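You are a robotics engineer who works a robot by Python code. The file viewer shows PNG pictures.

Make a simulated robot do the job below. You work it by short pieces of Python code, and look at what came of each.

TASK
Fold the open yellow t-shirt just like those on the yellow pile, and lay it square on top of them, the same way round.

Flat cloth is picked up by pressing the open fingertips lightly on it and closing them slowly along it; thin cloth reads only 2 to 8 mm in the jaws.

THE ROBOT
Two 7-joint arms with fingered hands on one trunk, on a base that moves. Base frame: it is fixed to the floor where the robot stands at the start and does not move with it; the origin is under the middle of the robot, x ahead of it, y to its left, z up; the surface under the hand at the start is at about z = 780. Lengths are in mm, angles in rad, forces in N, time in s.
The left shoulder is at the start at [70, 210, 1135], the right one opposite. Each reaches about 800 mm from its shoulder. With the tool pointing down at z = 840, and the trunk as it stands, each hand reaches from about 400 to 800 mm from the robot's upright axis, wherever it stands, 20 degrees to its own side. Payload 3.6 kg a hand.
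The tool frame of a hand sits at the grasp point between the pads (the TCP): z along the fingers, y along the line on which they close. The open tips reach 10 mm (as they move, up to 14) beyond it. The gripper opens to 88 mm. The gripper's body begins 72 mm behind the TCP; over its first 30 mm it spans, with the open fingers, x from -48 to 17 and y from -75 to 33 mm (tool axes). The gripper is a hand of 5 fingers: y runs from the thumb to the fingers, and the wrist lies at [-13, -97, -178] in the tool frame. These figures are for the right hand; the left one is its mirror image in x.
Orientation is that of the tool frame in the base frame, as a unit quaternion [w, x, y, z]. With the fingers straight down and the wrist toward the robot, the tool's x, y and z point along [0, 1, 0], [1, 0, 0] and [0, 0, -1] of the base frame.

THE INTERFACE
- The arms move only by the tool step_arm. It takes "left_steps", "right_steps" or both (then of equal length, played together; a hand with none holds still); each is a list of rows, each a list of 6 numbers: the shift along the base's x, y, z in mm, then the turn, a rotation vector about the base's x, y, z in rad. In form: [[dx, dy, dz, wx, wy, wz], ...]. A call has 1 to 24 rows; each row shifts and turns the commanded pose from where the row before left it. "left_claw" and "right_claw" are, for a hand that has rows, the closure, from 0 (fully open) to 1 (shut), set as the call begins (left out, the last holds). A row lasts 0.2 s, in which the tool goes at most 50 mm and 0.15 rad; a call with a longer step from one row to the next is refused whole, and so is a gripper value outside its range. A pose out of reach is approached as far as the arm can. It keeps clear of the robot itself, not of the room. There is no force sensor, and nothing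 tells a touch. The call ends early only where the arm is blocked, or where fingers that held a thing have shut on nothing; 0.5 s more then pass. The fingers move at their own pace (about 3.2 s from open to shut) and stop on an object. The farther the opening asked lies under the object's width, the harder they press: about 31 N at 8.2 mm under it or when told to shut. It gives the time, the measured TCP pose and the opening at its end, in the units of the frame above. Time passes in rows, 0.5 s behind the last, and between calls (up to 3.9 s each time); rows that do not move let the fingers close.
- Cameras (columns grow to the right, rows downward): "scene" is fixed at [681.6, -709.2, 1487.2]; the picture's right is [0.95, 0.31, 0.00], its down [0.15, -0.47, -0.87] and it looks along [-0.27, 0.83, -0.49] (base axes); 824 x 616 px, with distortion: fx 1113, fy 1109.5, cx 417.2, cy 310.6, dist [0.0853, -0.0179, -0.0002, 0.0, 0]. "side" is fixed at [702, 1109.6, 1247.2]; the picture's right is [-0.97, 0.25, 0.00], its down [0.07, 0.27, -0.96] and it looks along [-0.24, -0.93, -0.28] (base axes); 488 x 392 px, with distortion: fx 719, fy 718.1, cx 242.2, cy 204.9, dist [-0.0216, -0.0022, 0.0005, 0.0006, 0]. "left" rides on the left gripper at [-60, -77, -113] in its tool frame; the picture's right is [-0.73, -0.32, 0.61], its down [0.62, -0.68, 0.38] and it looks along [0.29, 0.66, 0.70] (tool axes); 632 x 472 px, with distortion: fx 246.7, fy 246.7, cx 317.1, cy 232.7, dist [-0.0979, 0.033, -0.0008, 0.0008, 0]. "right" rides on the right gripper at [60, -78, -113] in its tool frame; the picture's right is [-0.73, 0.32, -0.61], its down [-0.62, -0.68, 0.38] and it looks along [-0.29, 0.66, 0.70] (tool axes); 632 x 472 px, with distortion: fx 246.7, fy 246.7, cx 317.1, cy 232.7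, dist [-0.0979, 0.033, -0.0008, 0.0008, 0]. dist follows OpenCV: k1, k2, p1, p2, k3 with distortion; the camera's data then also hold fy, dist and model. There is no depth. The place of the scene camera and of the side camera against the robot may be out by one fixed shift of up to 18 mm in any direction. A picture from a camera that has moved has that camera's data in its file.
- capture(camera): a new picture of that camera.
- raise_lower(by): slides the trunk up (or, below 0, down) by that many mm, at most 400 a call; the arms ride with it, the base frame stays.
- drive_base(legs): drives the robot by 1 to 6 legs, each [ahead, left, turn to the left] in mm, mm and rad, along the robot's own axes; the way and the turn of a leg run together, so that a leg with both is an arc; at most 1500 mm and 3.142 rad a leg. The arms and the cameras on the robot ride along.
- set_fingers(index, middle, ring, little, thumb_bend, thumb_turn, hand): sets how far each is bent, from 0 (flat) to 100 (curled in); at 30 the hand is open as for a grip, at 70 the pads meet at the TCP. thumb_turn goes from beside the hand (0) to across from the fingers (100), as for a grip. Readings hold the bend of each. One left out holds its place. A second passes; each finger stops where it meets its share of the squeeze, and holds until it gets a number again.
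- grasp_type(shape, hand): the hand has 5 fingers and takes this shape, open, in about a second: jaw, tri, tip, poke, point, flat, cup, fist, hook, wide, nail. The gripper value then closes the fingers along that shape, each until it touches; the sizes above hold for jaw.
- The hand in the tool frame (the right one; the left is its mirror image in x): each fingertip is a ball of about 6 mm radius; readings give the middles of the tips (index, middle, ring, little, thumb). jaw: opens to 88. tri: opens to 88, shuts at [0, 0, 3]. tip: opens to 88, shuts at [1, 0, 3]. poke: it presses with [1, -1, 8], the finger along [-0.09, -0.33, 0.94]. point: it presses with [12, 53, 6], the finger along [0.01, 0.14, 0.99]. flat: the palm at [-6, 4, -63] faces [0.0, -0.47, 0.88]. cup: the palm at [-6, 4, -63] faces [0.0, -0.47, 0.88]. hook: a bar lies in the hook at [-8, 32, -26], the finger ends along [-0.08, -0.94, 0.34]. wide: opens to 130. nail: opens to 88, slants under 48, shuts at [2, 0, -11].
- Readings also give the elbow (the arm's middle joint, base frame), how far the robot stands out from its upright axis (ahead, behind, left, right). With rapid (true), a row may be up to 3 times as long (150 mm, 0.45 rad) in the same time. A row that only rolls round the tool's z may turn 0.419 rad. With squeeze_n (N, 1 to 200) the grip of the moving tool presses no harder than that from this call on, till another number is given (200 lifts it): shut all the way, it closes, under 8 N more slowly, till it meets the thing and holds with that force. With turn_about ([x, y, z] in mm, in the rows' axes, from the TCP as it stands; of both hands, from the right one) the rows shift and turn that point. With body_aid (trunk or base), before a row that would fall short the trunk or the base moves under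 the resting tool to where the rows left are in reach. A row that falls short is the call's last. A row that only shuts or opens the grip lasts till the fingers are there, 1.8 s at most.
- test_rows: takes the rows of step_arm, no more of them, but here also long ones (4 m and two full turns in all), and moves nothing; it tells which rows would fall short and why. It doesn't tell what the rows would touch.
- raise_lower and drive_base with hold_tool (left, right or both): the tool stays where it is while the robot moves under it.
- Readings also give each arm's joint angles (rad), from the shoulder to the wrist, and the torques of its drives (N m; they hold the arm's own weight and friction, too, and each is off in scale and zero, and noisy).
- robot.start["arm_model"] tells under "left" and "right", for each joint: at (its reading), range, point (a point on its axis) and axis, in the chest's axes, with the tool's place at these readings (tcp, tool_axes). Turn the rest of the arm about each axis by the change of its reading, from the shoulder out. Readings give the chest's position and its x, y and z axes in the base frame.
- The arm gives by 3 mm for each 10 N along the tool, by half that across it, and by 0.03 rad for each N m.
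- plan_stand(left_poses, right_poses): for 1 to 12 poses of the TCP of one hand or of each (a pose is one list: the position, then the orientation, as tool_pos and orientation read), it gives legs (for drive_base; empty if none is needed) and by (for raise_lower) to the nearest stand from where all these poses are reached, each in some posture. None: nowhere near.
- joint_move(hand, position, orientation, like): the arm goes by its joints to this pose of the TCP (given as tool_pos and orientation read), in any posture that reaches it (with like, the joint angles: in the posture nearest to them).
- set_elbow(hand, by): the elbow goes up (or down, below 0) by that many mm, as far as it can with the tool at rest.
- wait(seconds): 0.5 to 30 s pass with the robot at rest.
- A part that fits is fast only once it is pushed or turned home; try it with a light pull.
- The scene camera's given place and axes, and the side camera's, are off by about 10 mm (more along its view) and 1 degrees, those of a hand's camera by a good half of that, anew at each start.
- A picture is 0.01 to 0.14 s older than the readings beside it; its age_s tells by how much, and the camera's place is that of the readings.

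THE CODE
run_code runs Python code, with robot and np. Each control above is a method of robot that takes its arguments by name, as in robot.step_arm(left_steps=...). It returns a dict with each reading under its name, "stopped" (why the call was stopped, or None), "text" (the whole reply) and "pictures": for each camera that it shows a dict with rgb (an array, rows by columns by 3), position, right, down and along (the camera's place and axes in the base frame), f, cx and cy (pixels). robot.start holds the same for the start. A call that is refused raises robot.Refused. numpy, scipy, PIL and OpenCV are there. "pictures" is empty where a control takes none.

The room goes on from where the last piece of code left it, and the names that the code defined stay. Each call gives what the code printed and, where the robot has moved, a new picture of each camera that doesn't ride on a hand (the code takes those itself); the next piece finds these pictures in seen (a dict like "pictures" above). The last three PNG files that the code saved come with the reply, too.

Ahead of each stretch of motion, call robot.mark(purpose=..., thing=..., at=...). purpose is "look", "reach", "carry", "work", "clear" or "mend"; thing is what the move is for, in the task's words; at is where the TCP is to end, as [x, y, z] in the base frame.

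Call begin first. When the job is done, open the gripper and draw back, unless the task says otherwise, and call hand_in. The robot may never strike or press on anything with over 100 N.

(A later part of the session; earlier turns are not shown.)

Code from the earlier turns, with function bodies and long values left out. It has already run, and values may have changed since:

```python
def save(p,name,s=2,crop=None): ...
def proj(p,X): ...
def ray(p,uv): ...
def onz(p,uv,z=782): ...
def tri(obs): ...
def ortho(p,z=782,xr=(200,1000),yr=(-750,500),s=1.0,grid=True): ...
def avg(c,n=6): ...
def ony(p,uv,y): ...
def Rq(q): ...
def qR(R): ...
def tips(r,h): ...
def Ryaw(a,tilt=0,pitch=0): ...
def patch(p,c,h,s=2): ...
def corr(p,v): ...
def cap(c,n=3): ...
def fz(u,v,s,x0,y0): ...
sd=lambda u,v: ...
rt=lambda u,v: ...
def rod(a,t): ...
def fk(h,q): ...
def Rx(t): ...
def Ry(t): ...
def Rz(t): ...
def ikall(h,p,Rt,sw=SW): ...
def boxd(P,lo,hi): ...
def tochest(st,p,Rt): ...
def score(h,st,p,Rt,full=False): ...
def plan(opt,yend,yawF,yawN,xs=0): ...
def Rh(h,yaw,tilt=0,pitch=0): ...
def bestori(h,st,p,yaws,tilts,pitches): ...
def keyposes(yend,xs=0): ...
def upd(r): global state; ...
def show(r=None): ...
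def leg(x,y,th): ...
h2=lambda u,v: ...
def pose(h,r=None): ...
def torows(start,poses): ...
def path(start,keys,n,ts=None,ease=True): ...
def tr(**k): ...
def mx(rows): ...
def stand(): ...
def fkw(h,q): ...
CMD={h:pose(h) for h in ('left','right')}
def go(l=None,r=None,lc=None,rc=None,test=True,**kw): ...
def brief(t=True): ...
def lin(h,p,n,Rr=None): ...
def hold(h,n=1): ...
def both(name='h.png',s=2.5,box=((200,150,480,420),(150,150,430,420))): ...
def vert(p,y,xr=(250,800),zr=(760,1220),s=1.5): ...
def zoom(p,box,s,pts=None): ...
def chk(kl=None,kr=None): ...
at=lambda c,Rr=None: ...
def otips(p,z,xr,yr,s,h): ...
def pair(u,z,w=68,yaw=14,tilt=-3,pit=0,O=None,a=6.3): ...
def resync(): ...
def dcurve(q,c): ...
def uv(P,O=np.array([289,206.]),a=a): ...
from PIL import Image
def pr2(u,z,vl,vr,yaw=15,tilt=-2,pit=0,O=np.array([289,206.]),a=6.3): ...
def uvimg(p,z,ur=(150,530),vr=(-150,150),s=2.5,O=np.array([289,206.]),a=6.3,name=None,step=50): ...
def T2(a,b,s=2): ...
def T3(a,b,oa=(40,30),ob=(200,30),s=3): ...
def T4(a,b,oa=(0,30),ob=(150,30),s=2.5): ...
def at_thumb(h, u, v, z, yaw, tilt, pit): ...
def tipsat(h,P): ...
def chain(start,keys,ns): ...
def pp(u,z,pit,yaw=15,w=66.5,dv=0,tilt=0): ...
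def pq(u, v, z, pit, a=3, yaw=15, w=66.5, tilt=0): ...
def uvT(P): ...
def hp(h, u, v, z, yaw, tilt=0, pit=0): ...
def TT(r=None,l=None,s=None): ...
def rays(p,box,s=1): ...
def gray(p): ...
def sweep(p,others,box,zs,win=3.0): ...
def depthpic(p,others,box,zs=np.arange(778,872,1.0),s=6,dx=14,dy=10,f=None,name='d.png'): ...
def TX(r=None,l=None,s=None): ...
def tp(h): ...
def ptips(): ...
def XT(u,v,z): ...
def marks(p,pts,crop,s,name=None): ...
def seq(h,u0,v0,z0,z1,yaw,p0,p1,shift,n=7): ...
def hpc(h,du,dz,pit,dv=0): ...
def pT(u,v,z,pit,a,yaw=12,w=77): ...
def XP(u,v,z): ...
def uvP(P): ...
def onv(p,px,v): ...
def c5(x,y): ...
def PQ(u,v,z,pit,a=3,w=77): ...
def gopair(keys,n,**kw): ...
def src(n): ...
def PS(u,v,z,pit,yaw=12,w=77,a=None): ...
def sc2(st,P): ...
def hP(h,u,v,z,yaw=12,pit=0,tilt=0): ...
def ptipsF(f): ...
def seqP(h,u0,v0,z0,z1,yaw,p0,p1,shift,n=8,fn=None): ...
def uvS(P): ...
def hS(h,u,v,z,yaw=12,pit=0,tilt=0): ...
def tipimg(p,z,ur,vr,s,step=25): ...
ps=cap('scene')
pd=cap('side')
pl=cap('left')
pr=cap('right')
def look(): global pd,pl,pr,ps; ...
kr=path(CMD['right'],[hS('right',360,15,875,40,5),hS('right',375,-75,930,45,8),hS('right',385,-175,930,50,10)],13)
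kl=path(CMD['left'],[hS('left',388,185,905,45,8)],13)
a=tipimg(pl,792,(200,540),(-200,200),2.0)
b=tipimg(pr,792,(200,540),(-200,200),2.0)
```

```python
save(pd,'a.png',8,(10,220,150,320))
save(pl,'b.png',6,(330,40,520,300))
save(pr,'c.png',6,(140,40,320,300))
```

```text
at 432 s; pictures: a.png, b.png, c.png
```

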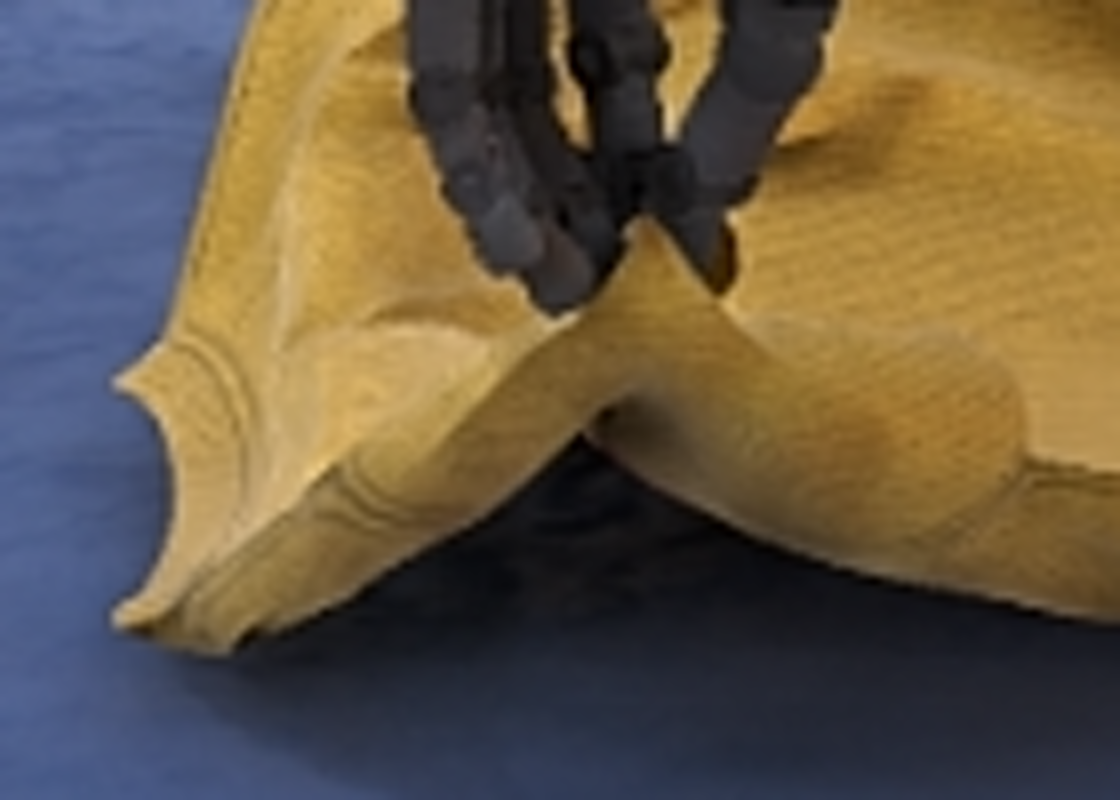

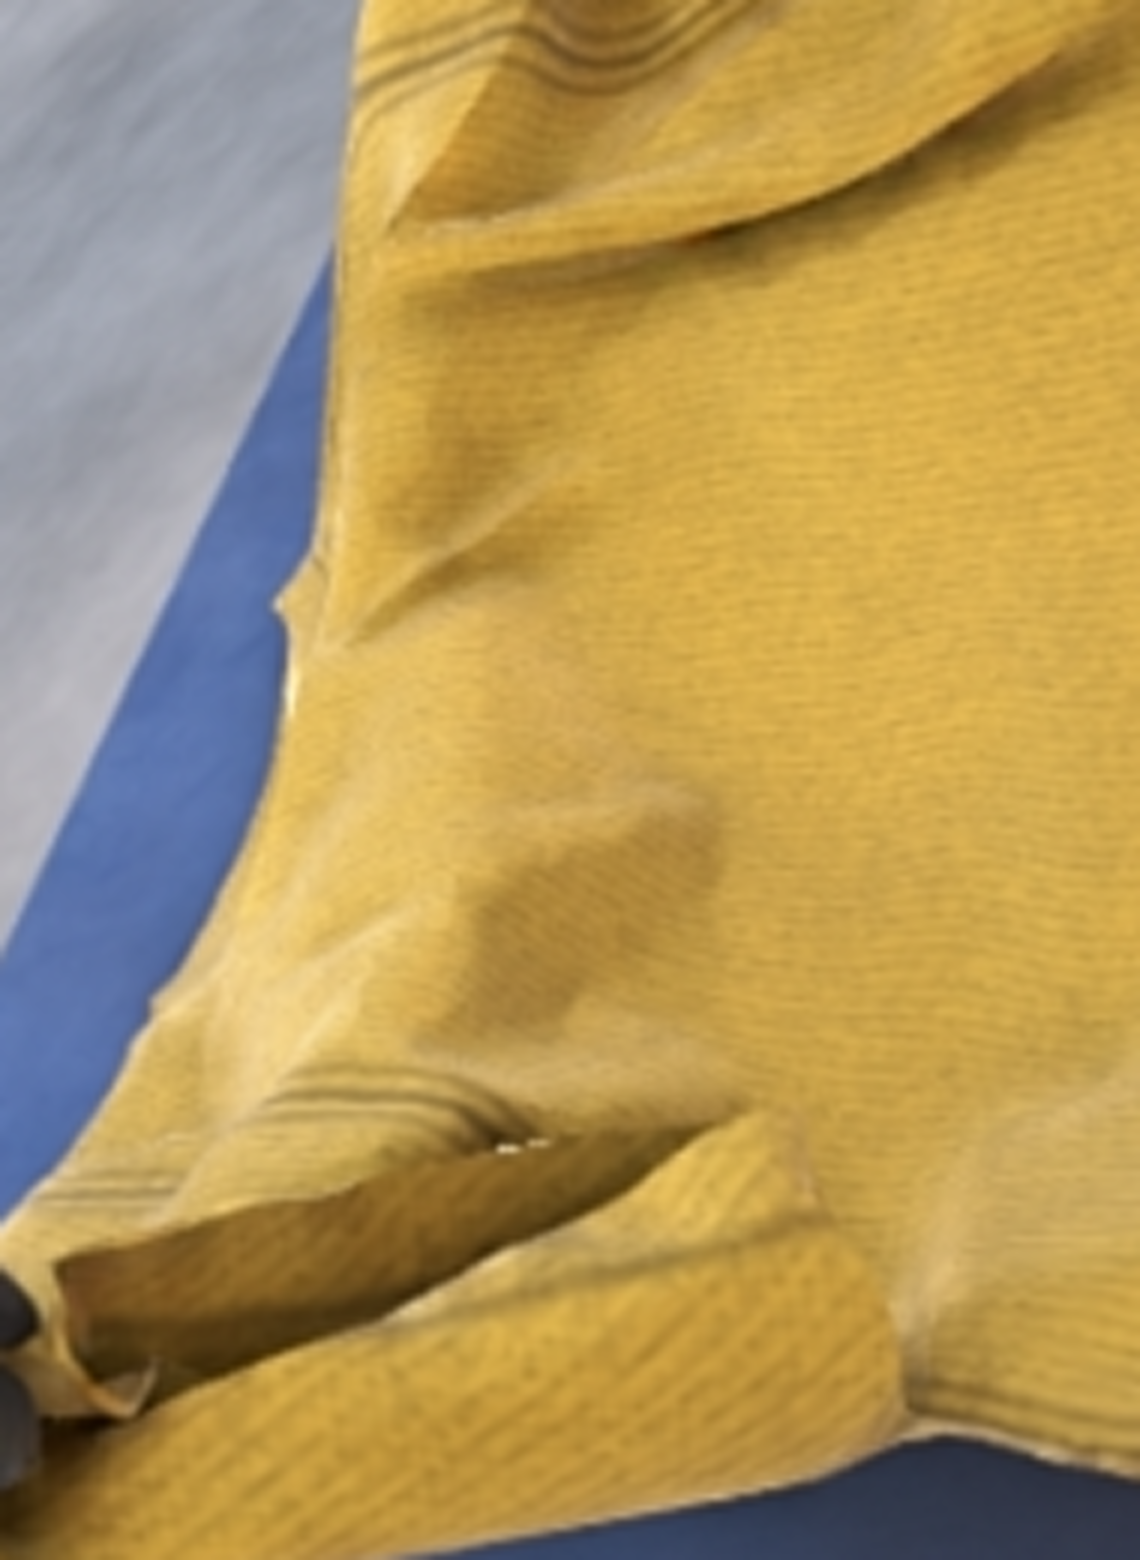

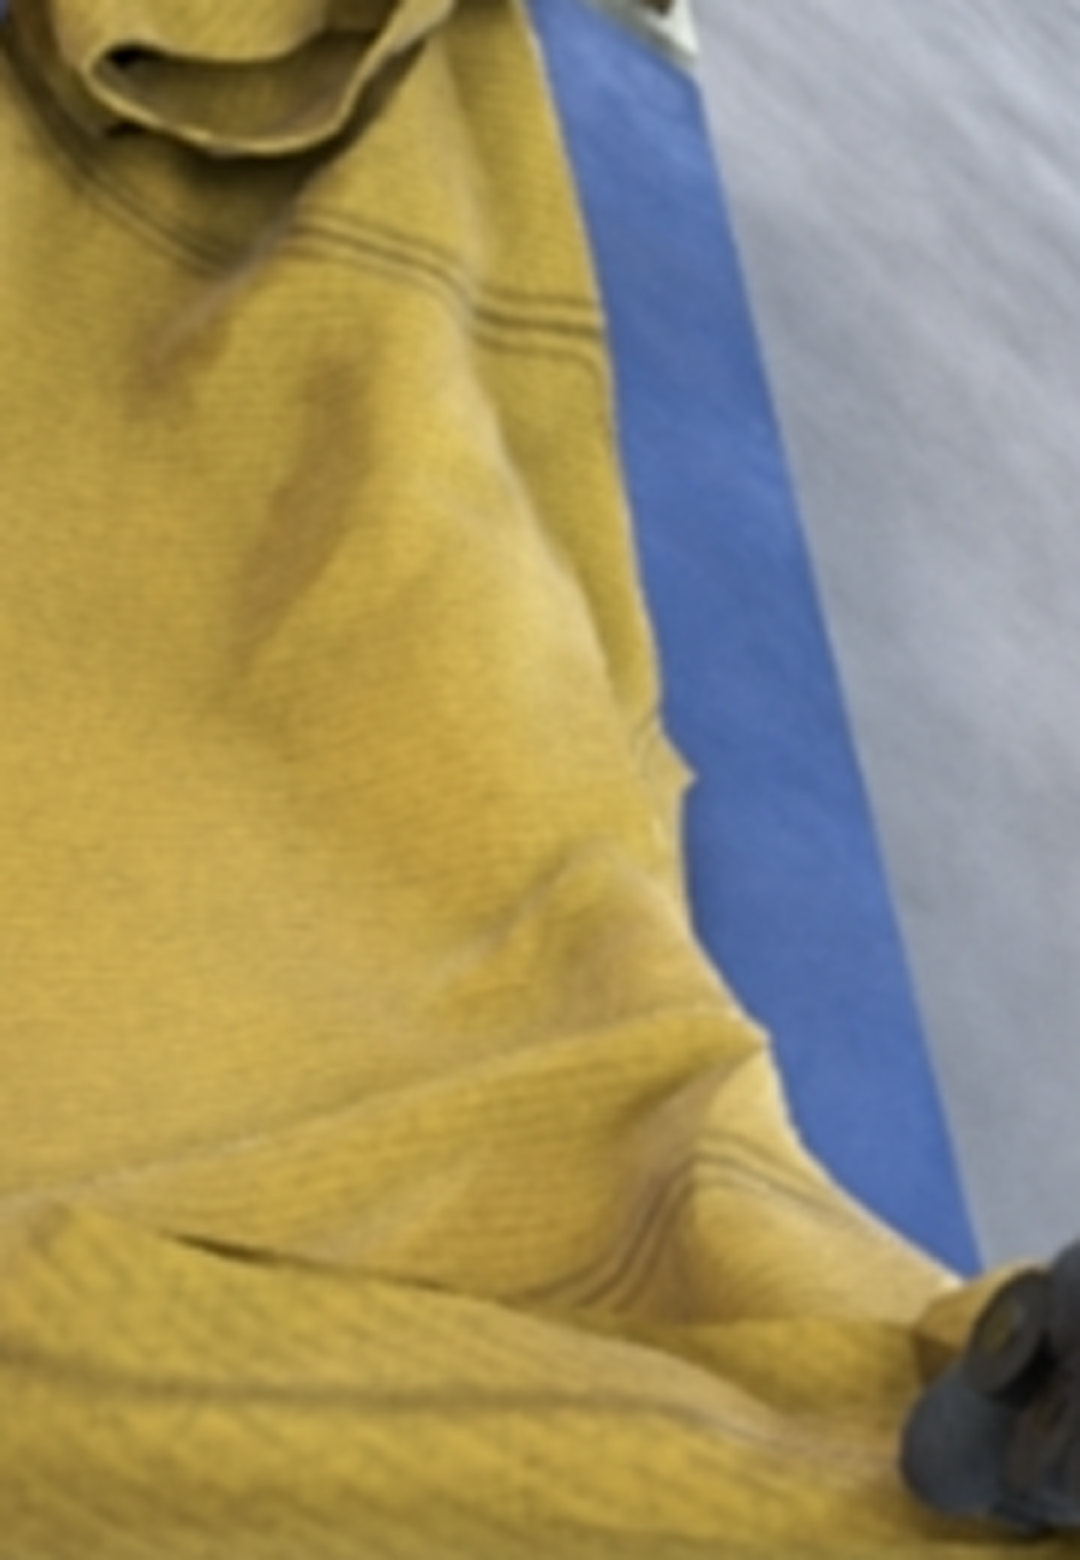

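```python
robot.mark(purpose='mend',thing='yellow t-shirt sleeves',at=list(map(float,hS('right',398,-125,905,48,8)[0])))
kr=path(CMD['right'],[hS('right',395,-132,935,50,10),hS('right',398,-125,905,48,8)],7)
kl=path(CMD['left'],[hS('left',395,135,930,48,9),hS('left',398,128,905,48,8)],7)
print(chk(kl,kr))
go(kl,kr)
look()
a=tipimg(pl,792,(200,540),(-200,200),2.0); b=tipimg(pr,792,(200,540),(-200,200),2.0)
Image.fromarray(np.hstack([a,b])).save('a.png')
```

```text
every row is in reach
left [682.2  78.5 904.7] err [ 1.4 -0.2 -0.3] rot [ 0.001 -0.    -0.003] w 0.0 tipz [900.8 900.5 904.9 915.1 902.2]
    bend [68.0, 72.0, 72.0, 72.0, 73.0, 100.0] tq [11.6, 1.8, 3.39, 0.49, 0.05, 0.87, 0.1]
right [ 692.6 -174.2  906. ] err [-1.4 -0.2  1. ] rot [-0.     0.005  0.003] w 0.0 tipz [903.  901.4 906.3 916.2 904.7]
    bend [71.0, 68.0, 72.0, 72.0, 70.0, 100.0] tq [14.06, 1.38, 6.46, 2.97, 0.0, 0.59, -0.03]
t 434.4 chest [109.8, -136.3, 1241.3]
at 436 s; pictures: scene, side, b.png, c.png, a.png
```

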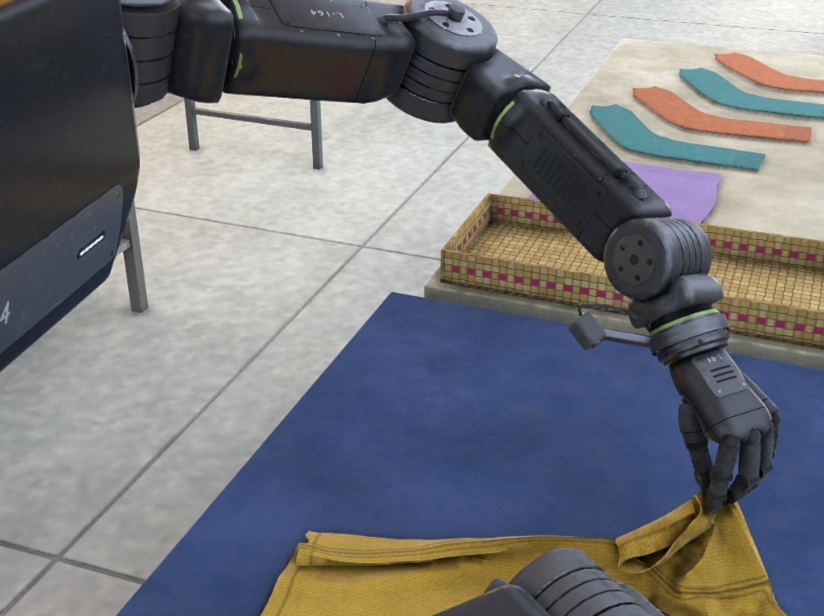

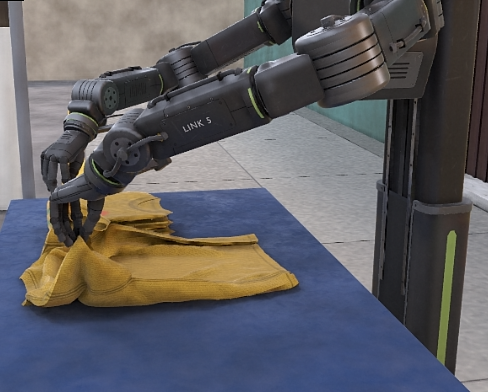

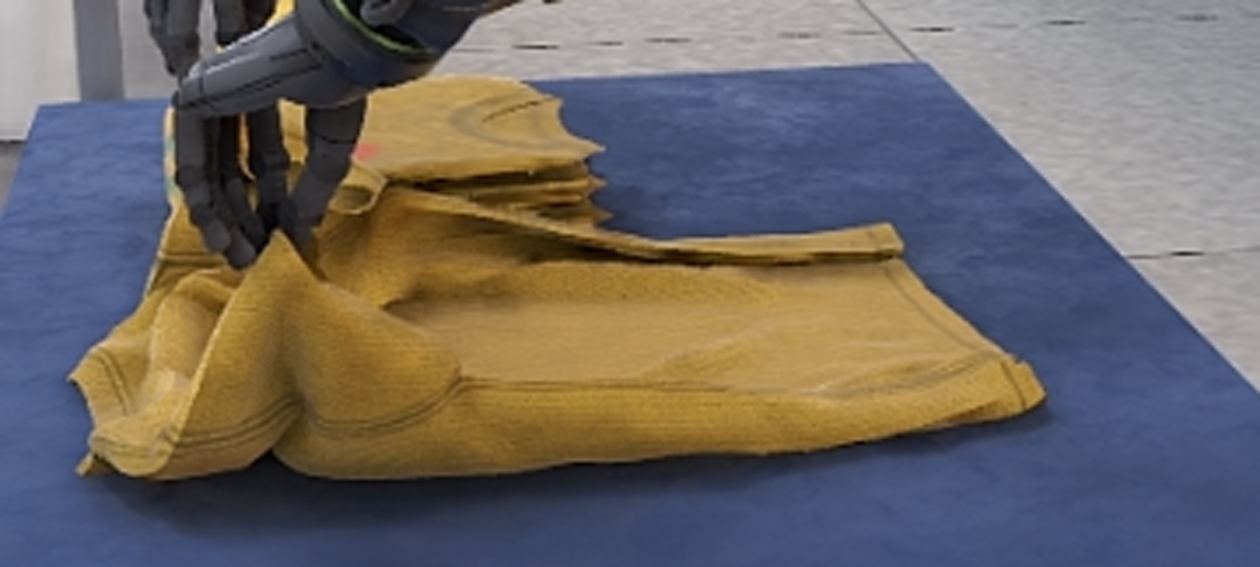

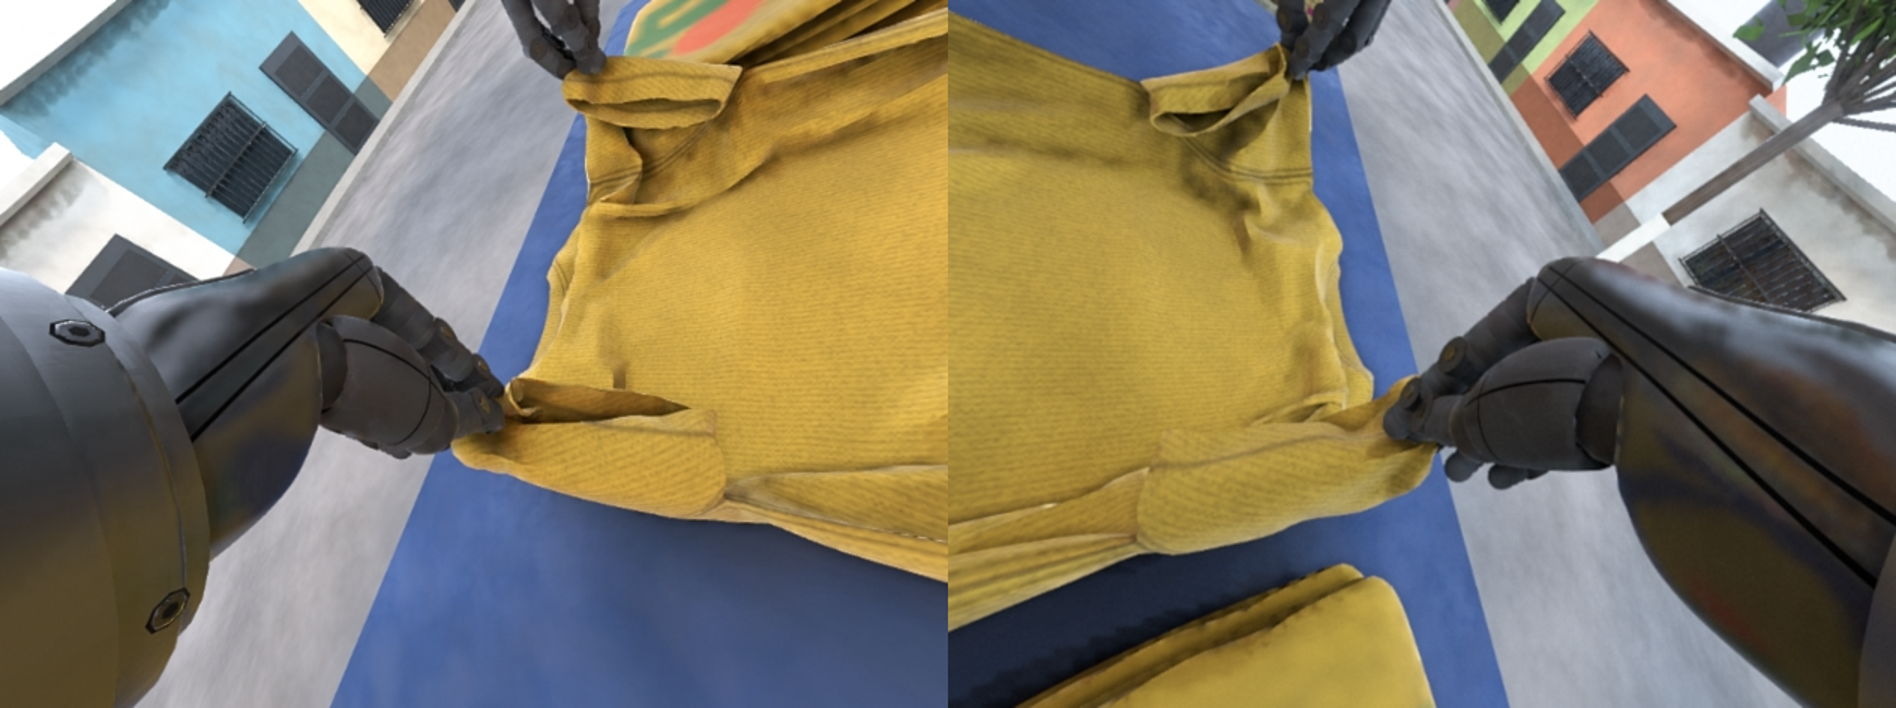

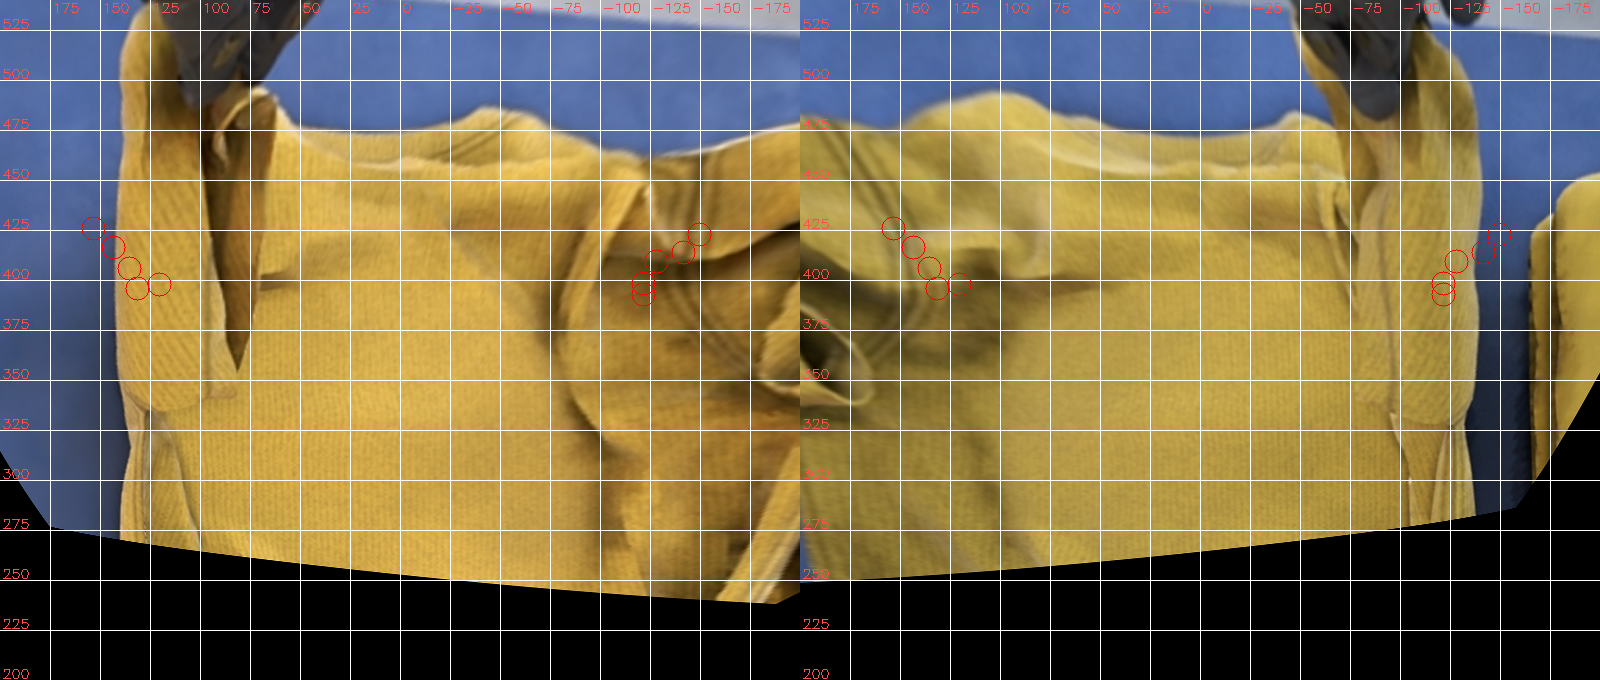

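```python
robot.mark(purpose='work',thing='right sleeve of the yellow t-shirt',at=list(map(float,hS('right',383,76,808,25,3)[0])))
kr=path(CMD['right'],[hS('right',394,-70,885,44,7),hS('right',380,-12,862,40,5),hS('right',366,36,836,35,3),hS('right',376,58,818,30,3)],13)
kl=path(CMD['left'],[hS('left',395,178,888,45,7)],13)
print(chk(kl,kr))
go(kl,kr)
look()
a=tipimg(pl,794,(200,540),(-200,200),2.0); b=tipimg(pr,796,(200,540),(-200,200),2.0)
Image.fromarray(np.hstack([a,b])).save('a.png')
```

```text
every row is in reach
left [676.7 128.9 888.2] err [1.6 0.5 0.2] rot [ 0.002 -0.001  0.   ] w 0.0 tipz [884.2 884.  888.4 898.7 885.8]
    bend [68.0, 72.0, 72.0, 72.0, 73.0, 100.0] tq [10.46, 1.71, 3.58, 0.6, 0.12, 0.7, 0.1]
right [660.4   7.9 819.1] err [-2.   0.3  1.1] rot [ 0.002  0.004 -0.002] w 0.0 tipz [816.1 813.5 819.5 829.3 817.5]
    bend [71.0, 68.0, 72.0, 72.0, 70.0, 100.0] tq [13.24, -3.49, 4.39, 4.13, -0.19, 0.56, 0.02]
t 439.2 chest [109.6, -135.2, 1241.1]
at 439 s; pictures: scene, side, b.png, c.png, a.png
```

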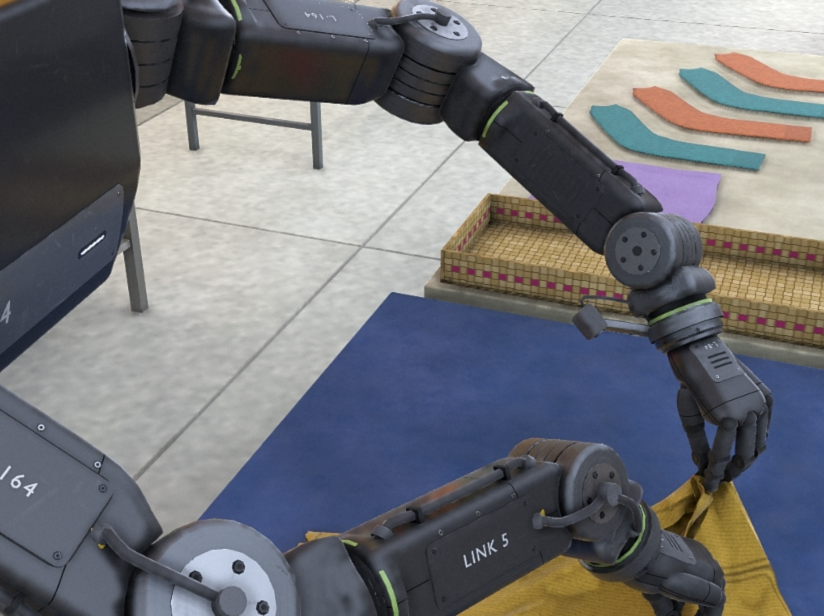

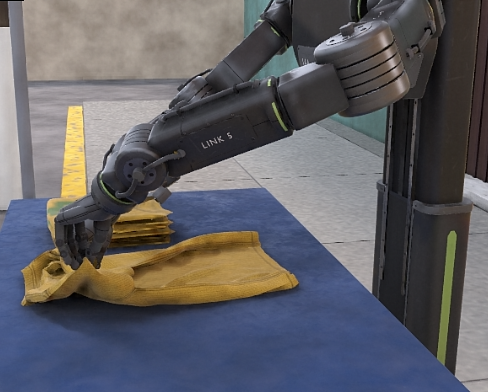

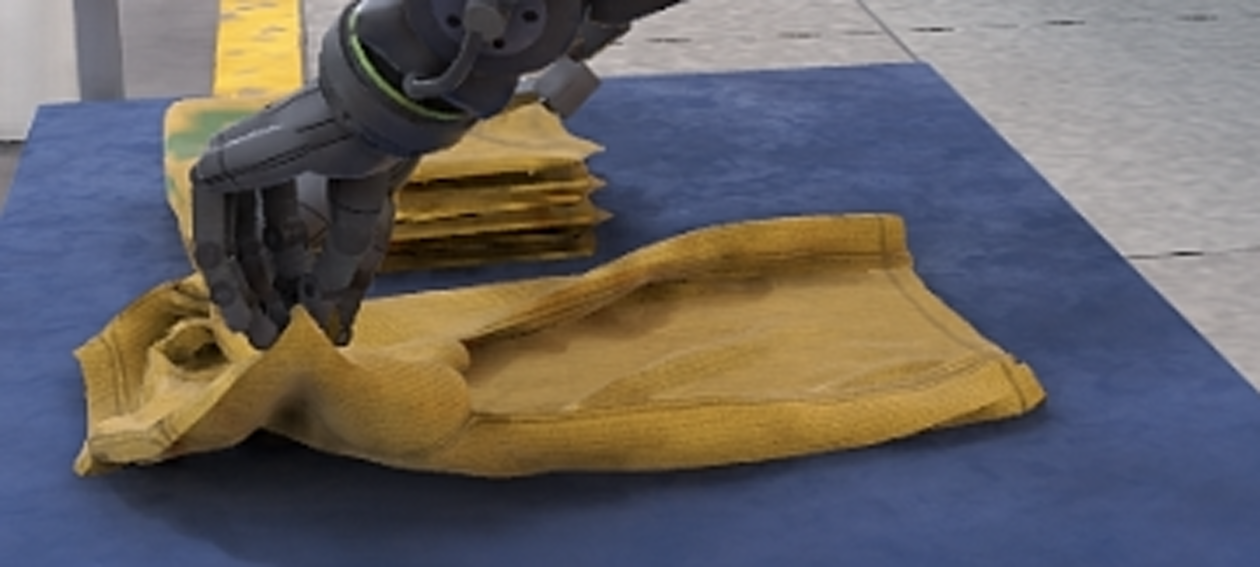

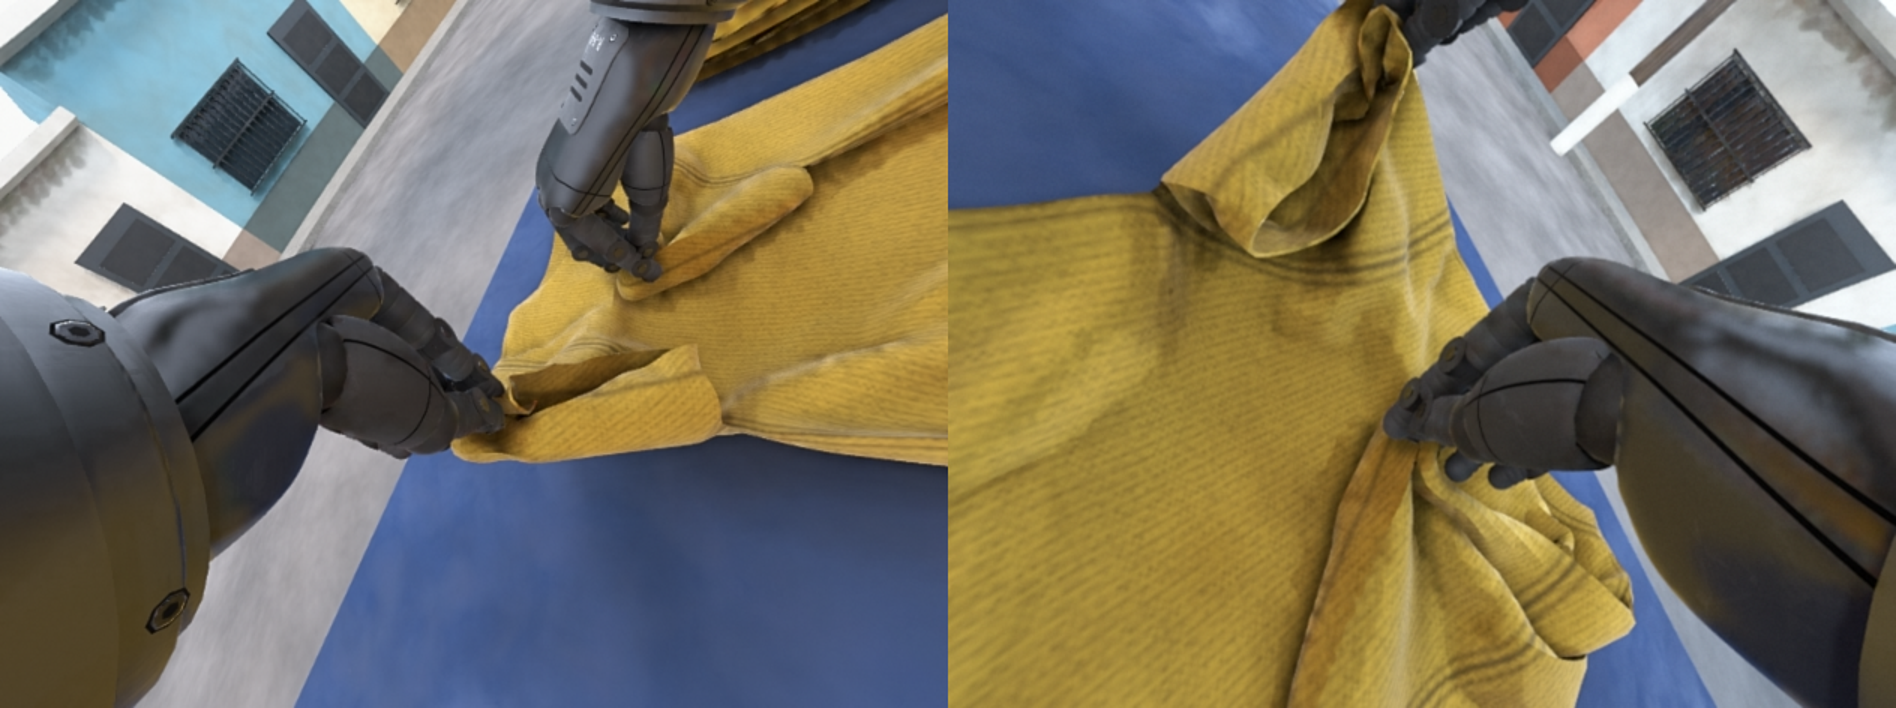

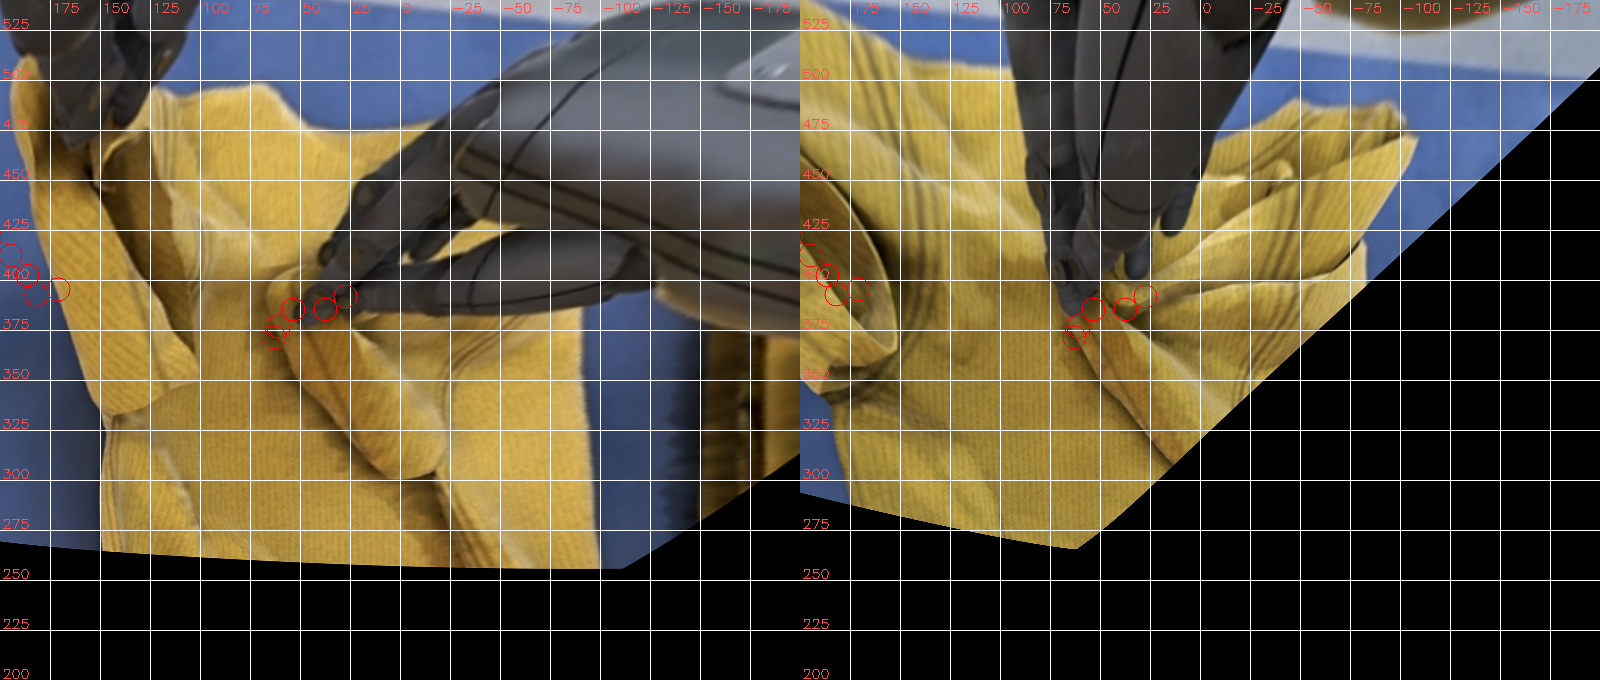

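```python
save(pl,'a.png',6,(330,60,600,290))
save(pr,'b.png',4.5,(200,220,500,472))
save(pd,'c.png',8,(10,220,190,320))
```

```text
at 439 s; pictures: a.png, b.png, c.png
```

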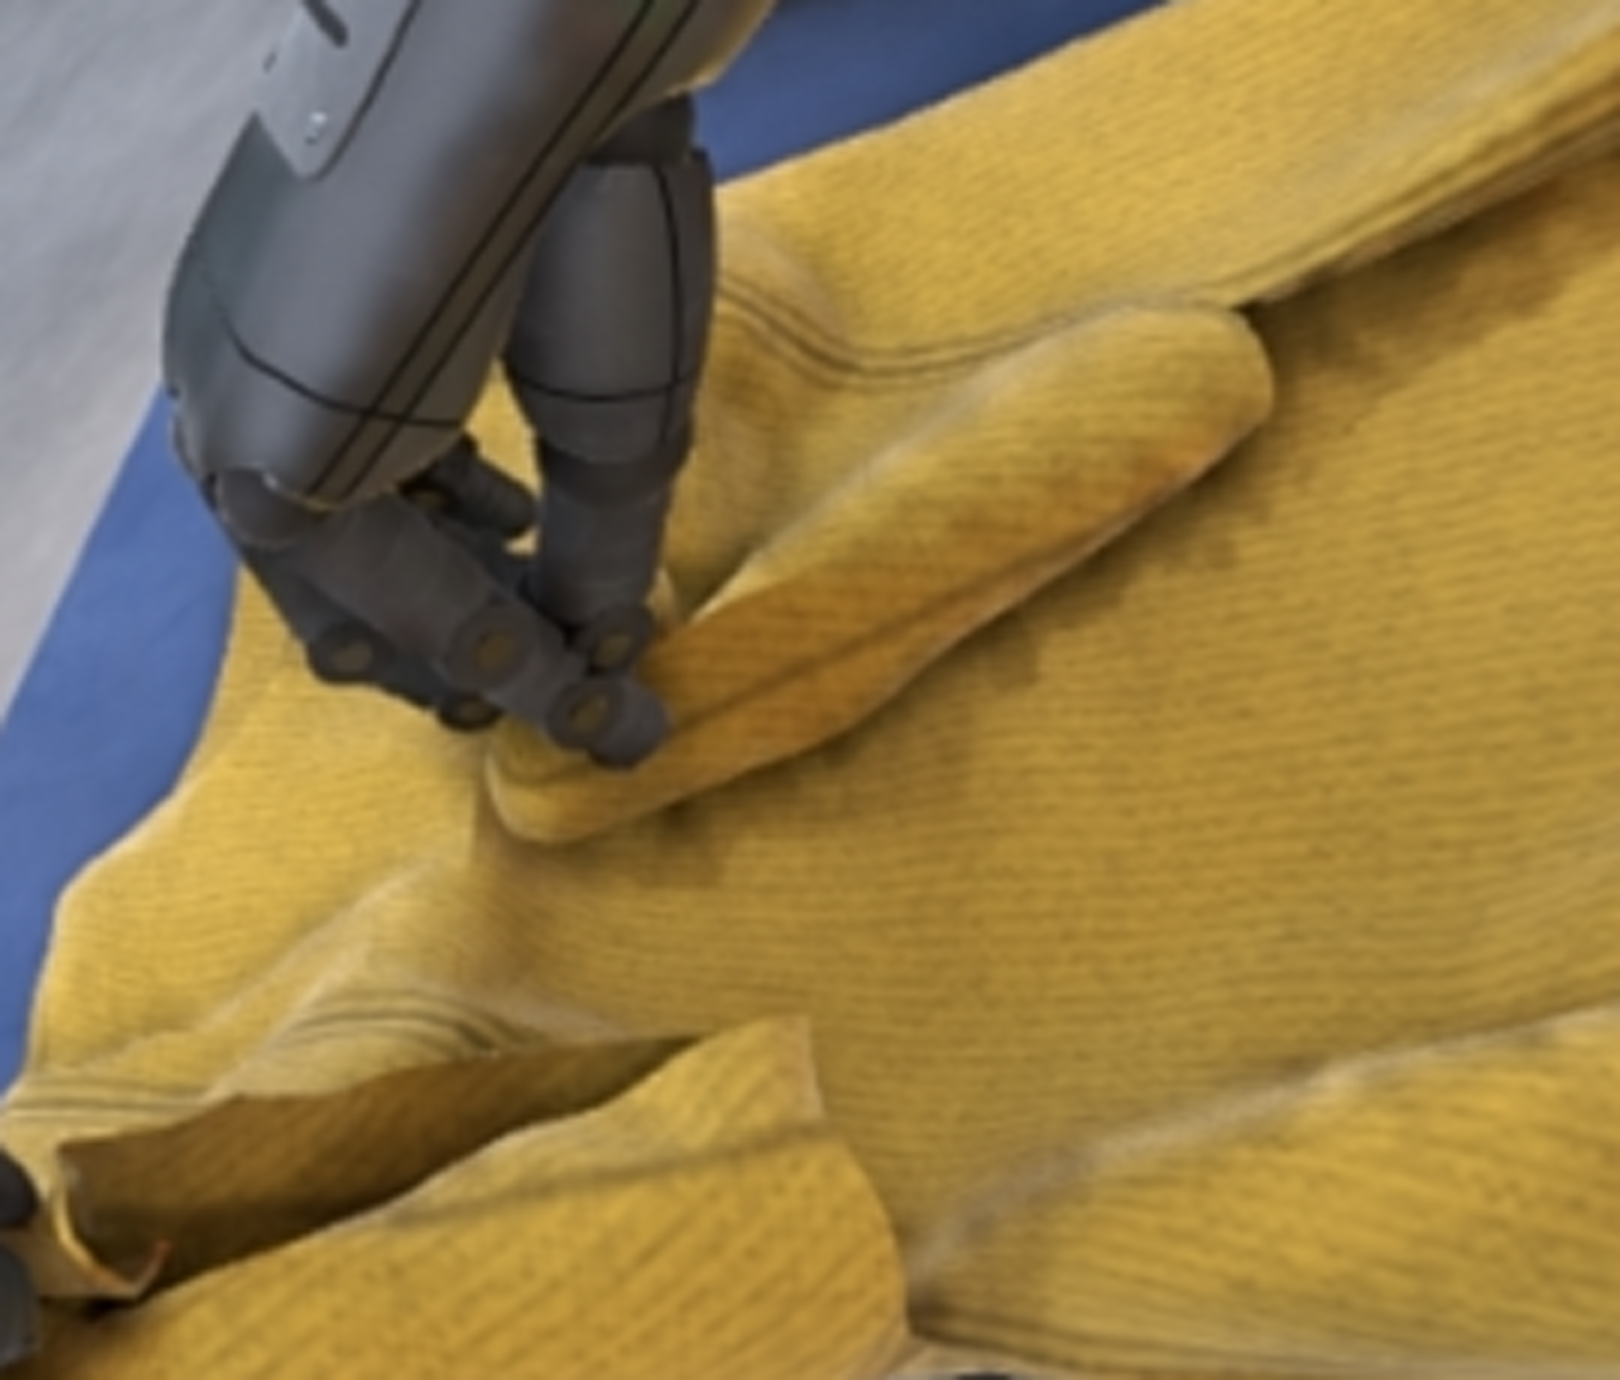

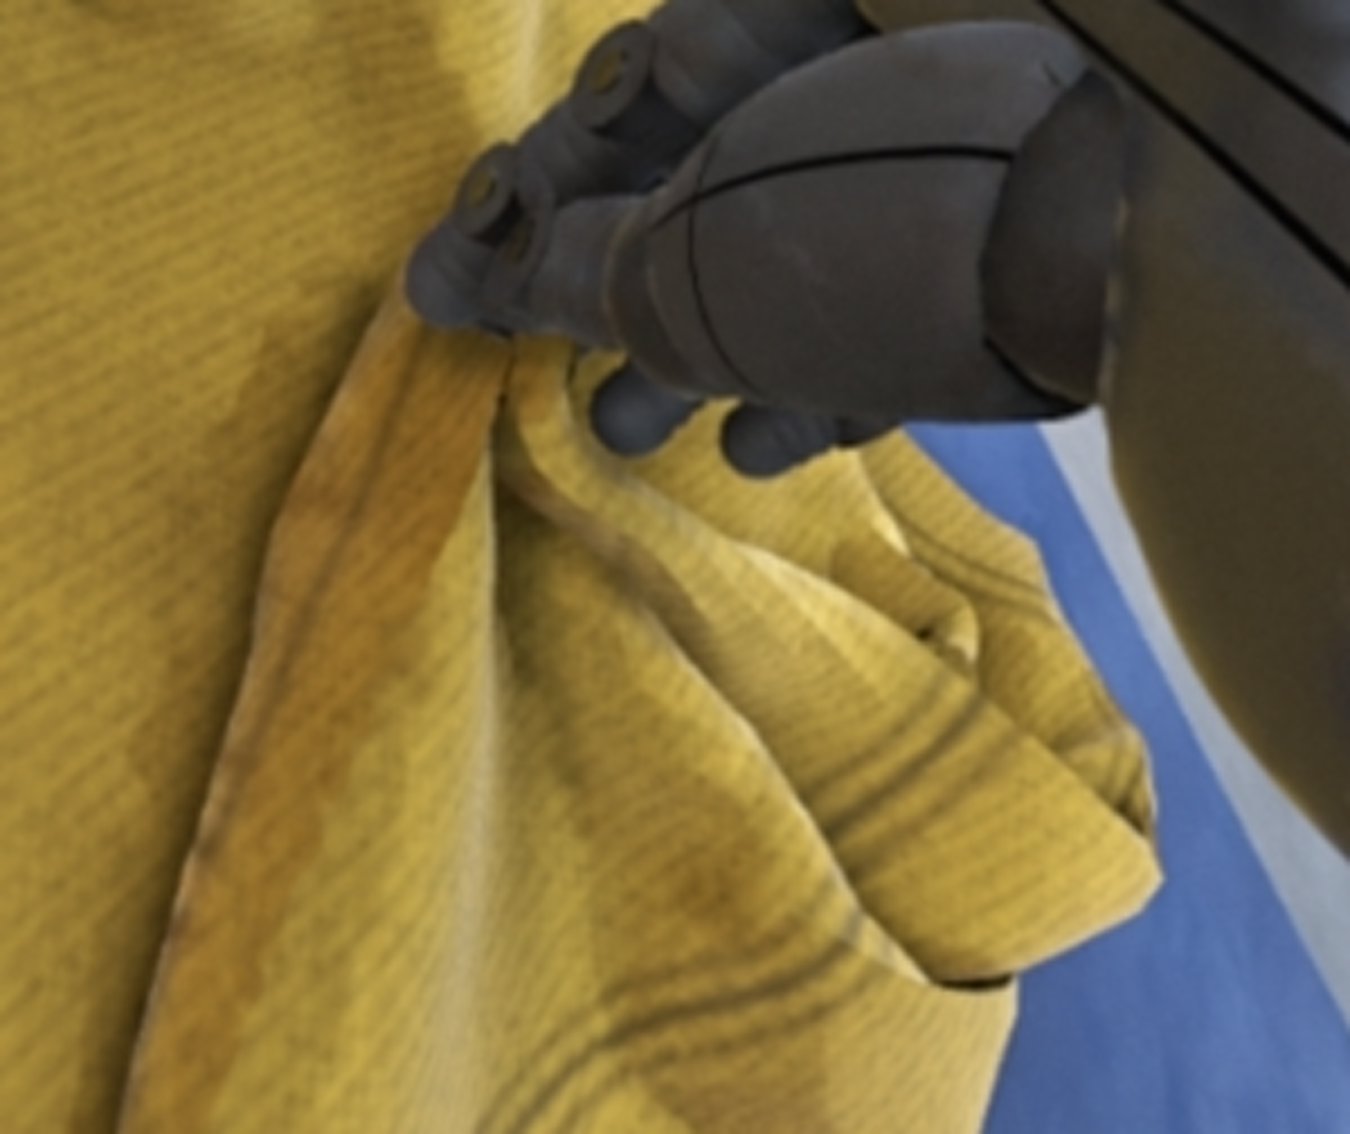

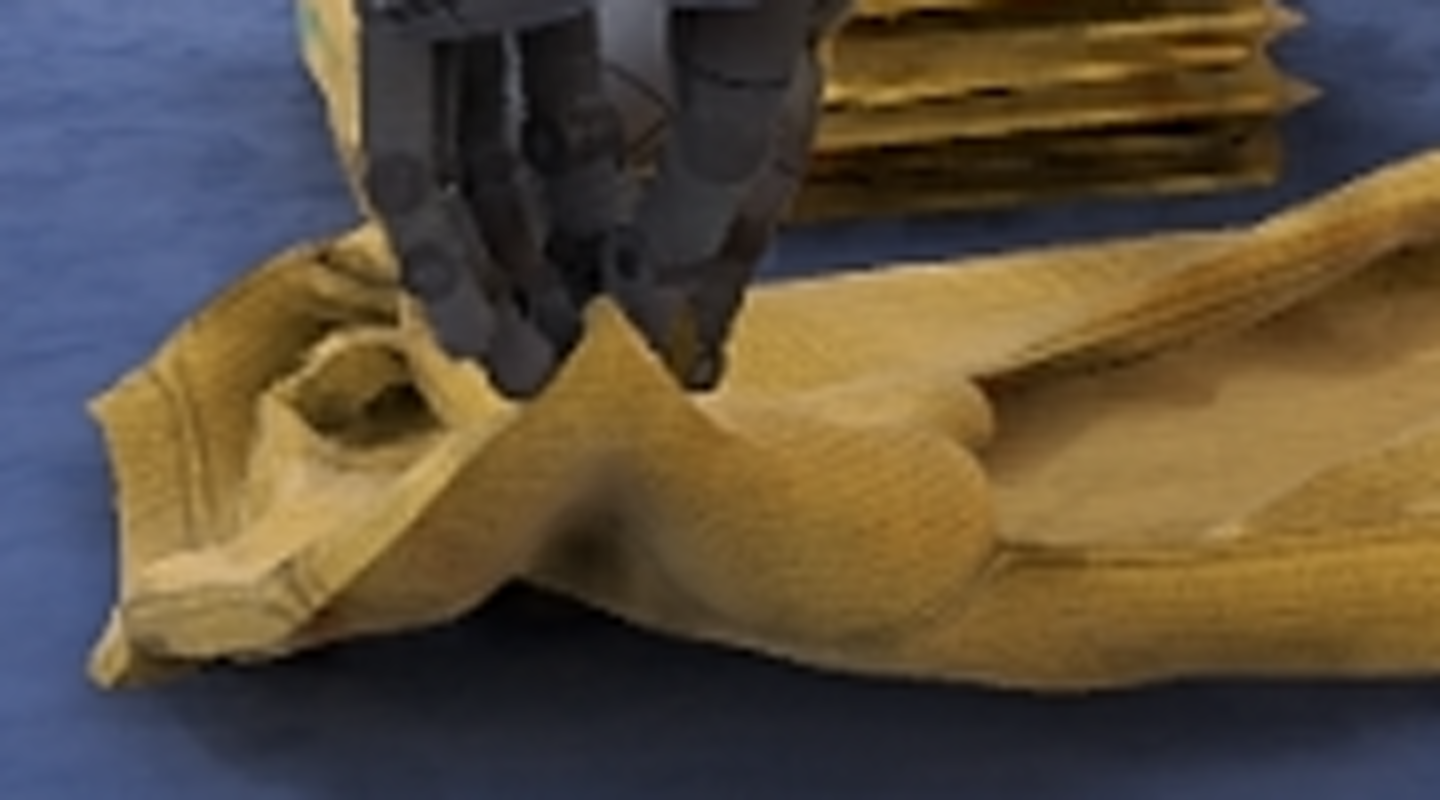

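```python
kr=path(CMD['right'],[hS('right',385,80,808,25,3)],4)
go(None,kr)
robot.mark(purpose='clear',thing='right sleeve of the yellow t-shirt',at=list(map(float,hS('right',400,-30,900,15,3)[0])))
kr=hold('right',3)+path(CMD['right'],[hS('right',387,82,830,25,3)],3,ease=False)
go(None,kr,rc=0.68)
pl=cap('left');pr=cap('right')
Image.fromarray(np.hstack([np.uint8(pl['rgb']),np.uint8(pr['rgb'])])).resize((1896,708),Image.BICUBIC).save('c.png')
```

```text
left [676.7 128.9 888.1] err [1.6 0.5 0.1] rot [ 0.002 -0.001  0.   ] w 0.0 tipz [884.1 883.9 888.3 898.6 885.7]
    bend [68.0, 72.0, 72.0, 72.0, 73.0, 100.0] tq [10.68, 1.94, 3.46, 0.71, 0.11, 0.7, 0.1]
right [669.3  29.6 808.7] err [-1.  -0.4  0.7] rot [-0.001  0.008  0.004] w 0.0 tipz [805.7 803.9 809.1 819.  807.1]
    bend [71.0, 68.0, 72.0, 72.0, 70.0, 100.0] tq [14.43, -4.16, 4.11, 3.84, -0.16, 0.53, -0.08]
t 441.1 chest [109.6, -134.9, 1240.7]
left [676.7 128.9 888.2] err [1.6 0.5 0.2] rot [ 0.002 -0.001  0.   ] w 0.0 tipz [884.2 884.  888.4 898.7 885.8]
    bend [68.0, 72.0, 72.0, 72.0, 73.0, 100.0] tq [10.31, 1.7, 3.48, 0.35, 0.13, 0.78, 0.08]
right [671.1  31.3 830.8] err [-1.1 -0.8  0.8] rot [-0.     0.006  0.004] w 28.5 tipz [828.9 828.7 831.7 841.8 827.5]
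    bend [57.0, 57.0, 57.0, 57.0, 57.0, 100.0] tq [14.87, -3.58, 4.16, 3.3, -0.16, 0.3, 0.04]
t 443.5 chest [109.7, -134.9, 1240.7]
at 443 s; pictures: scene, side, c.png
```

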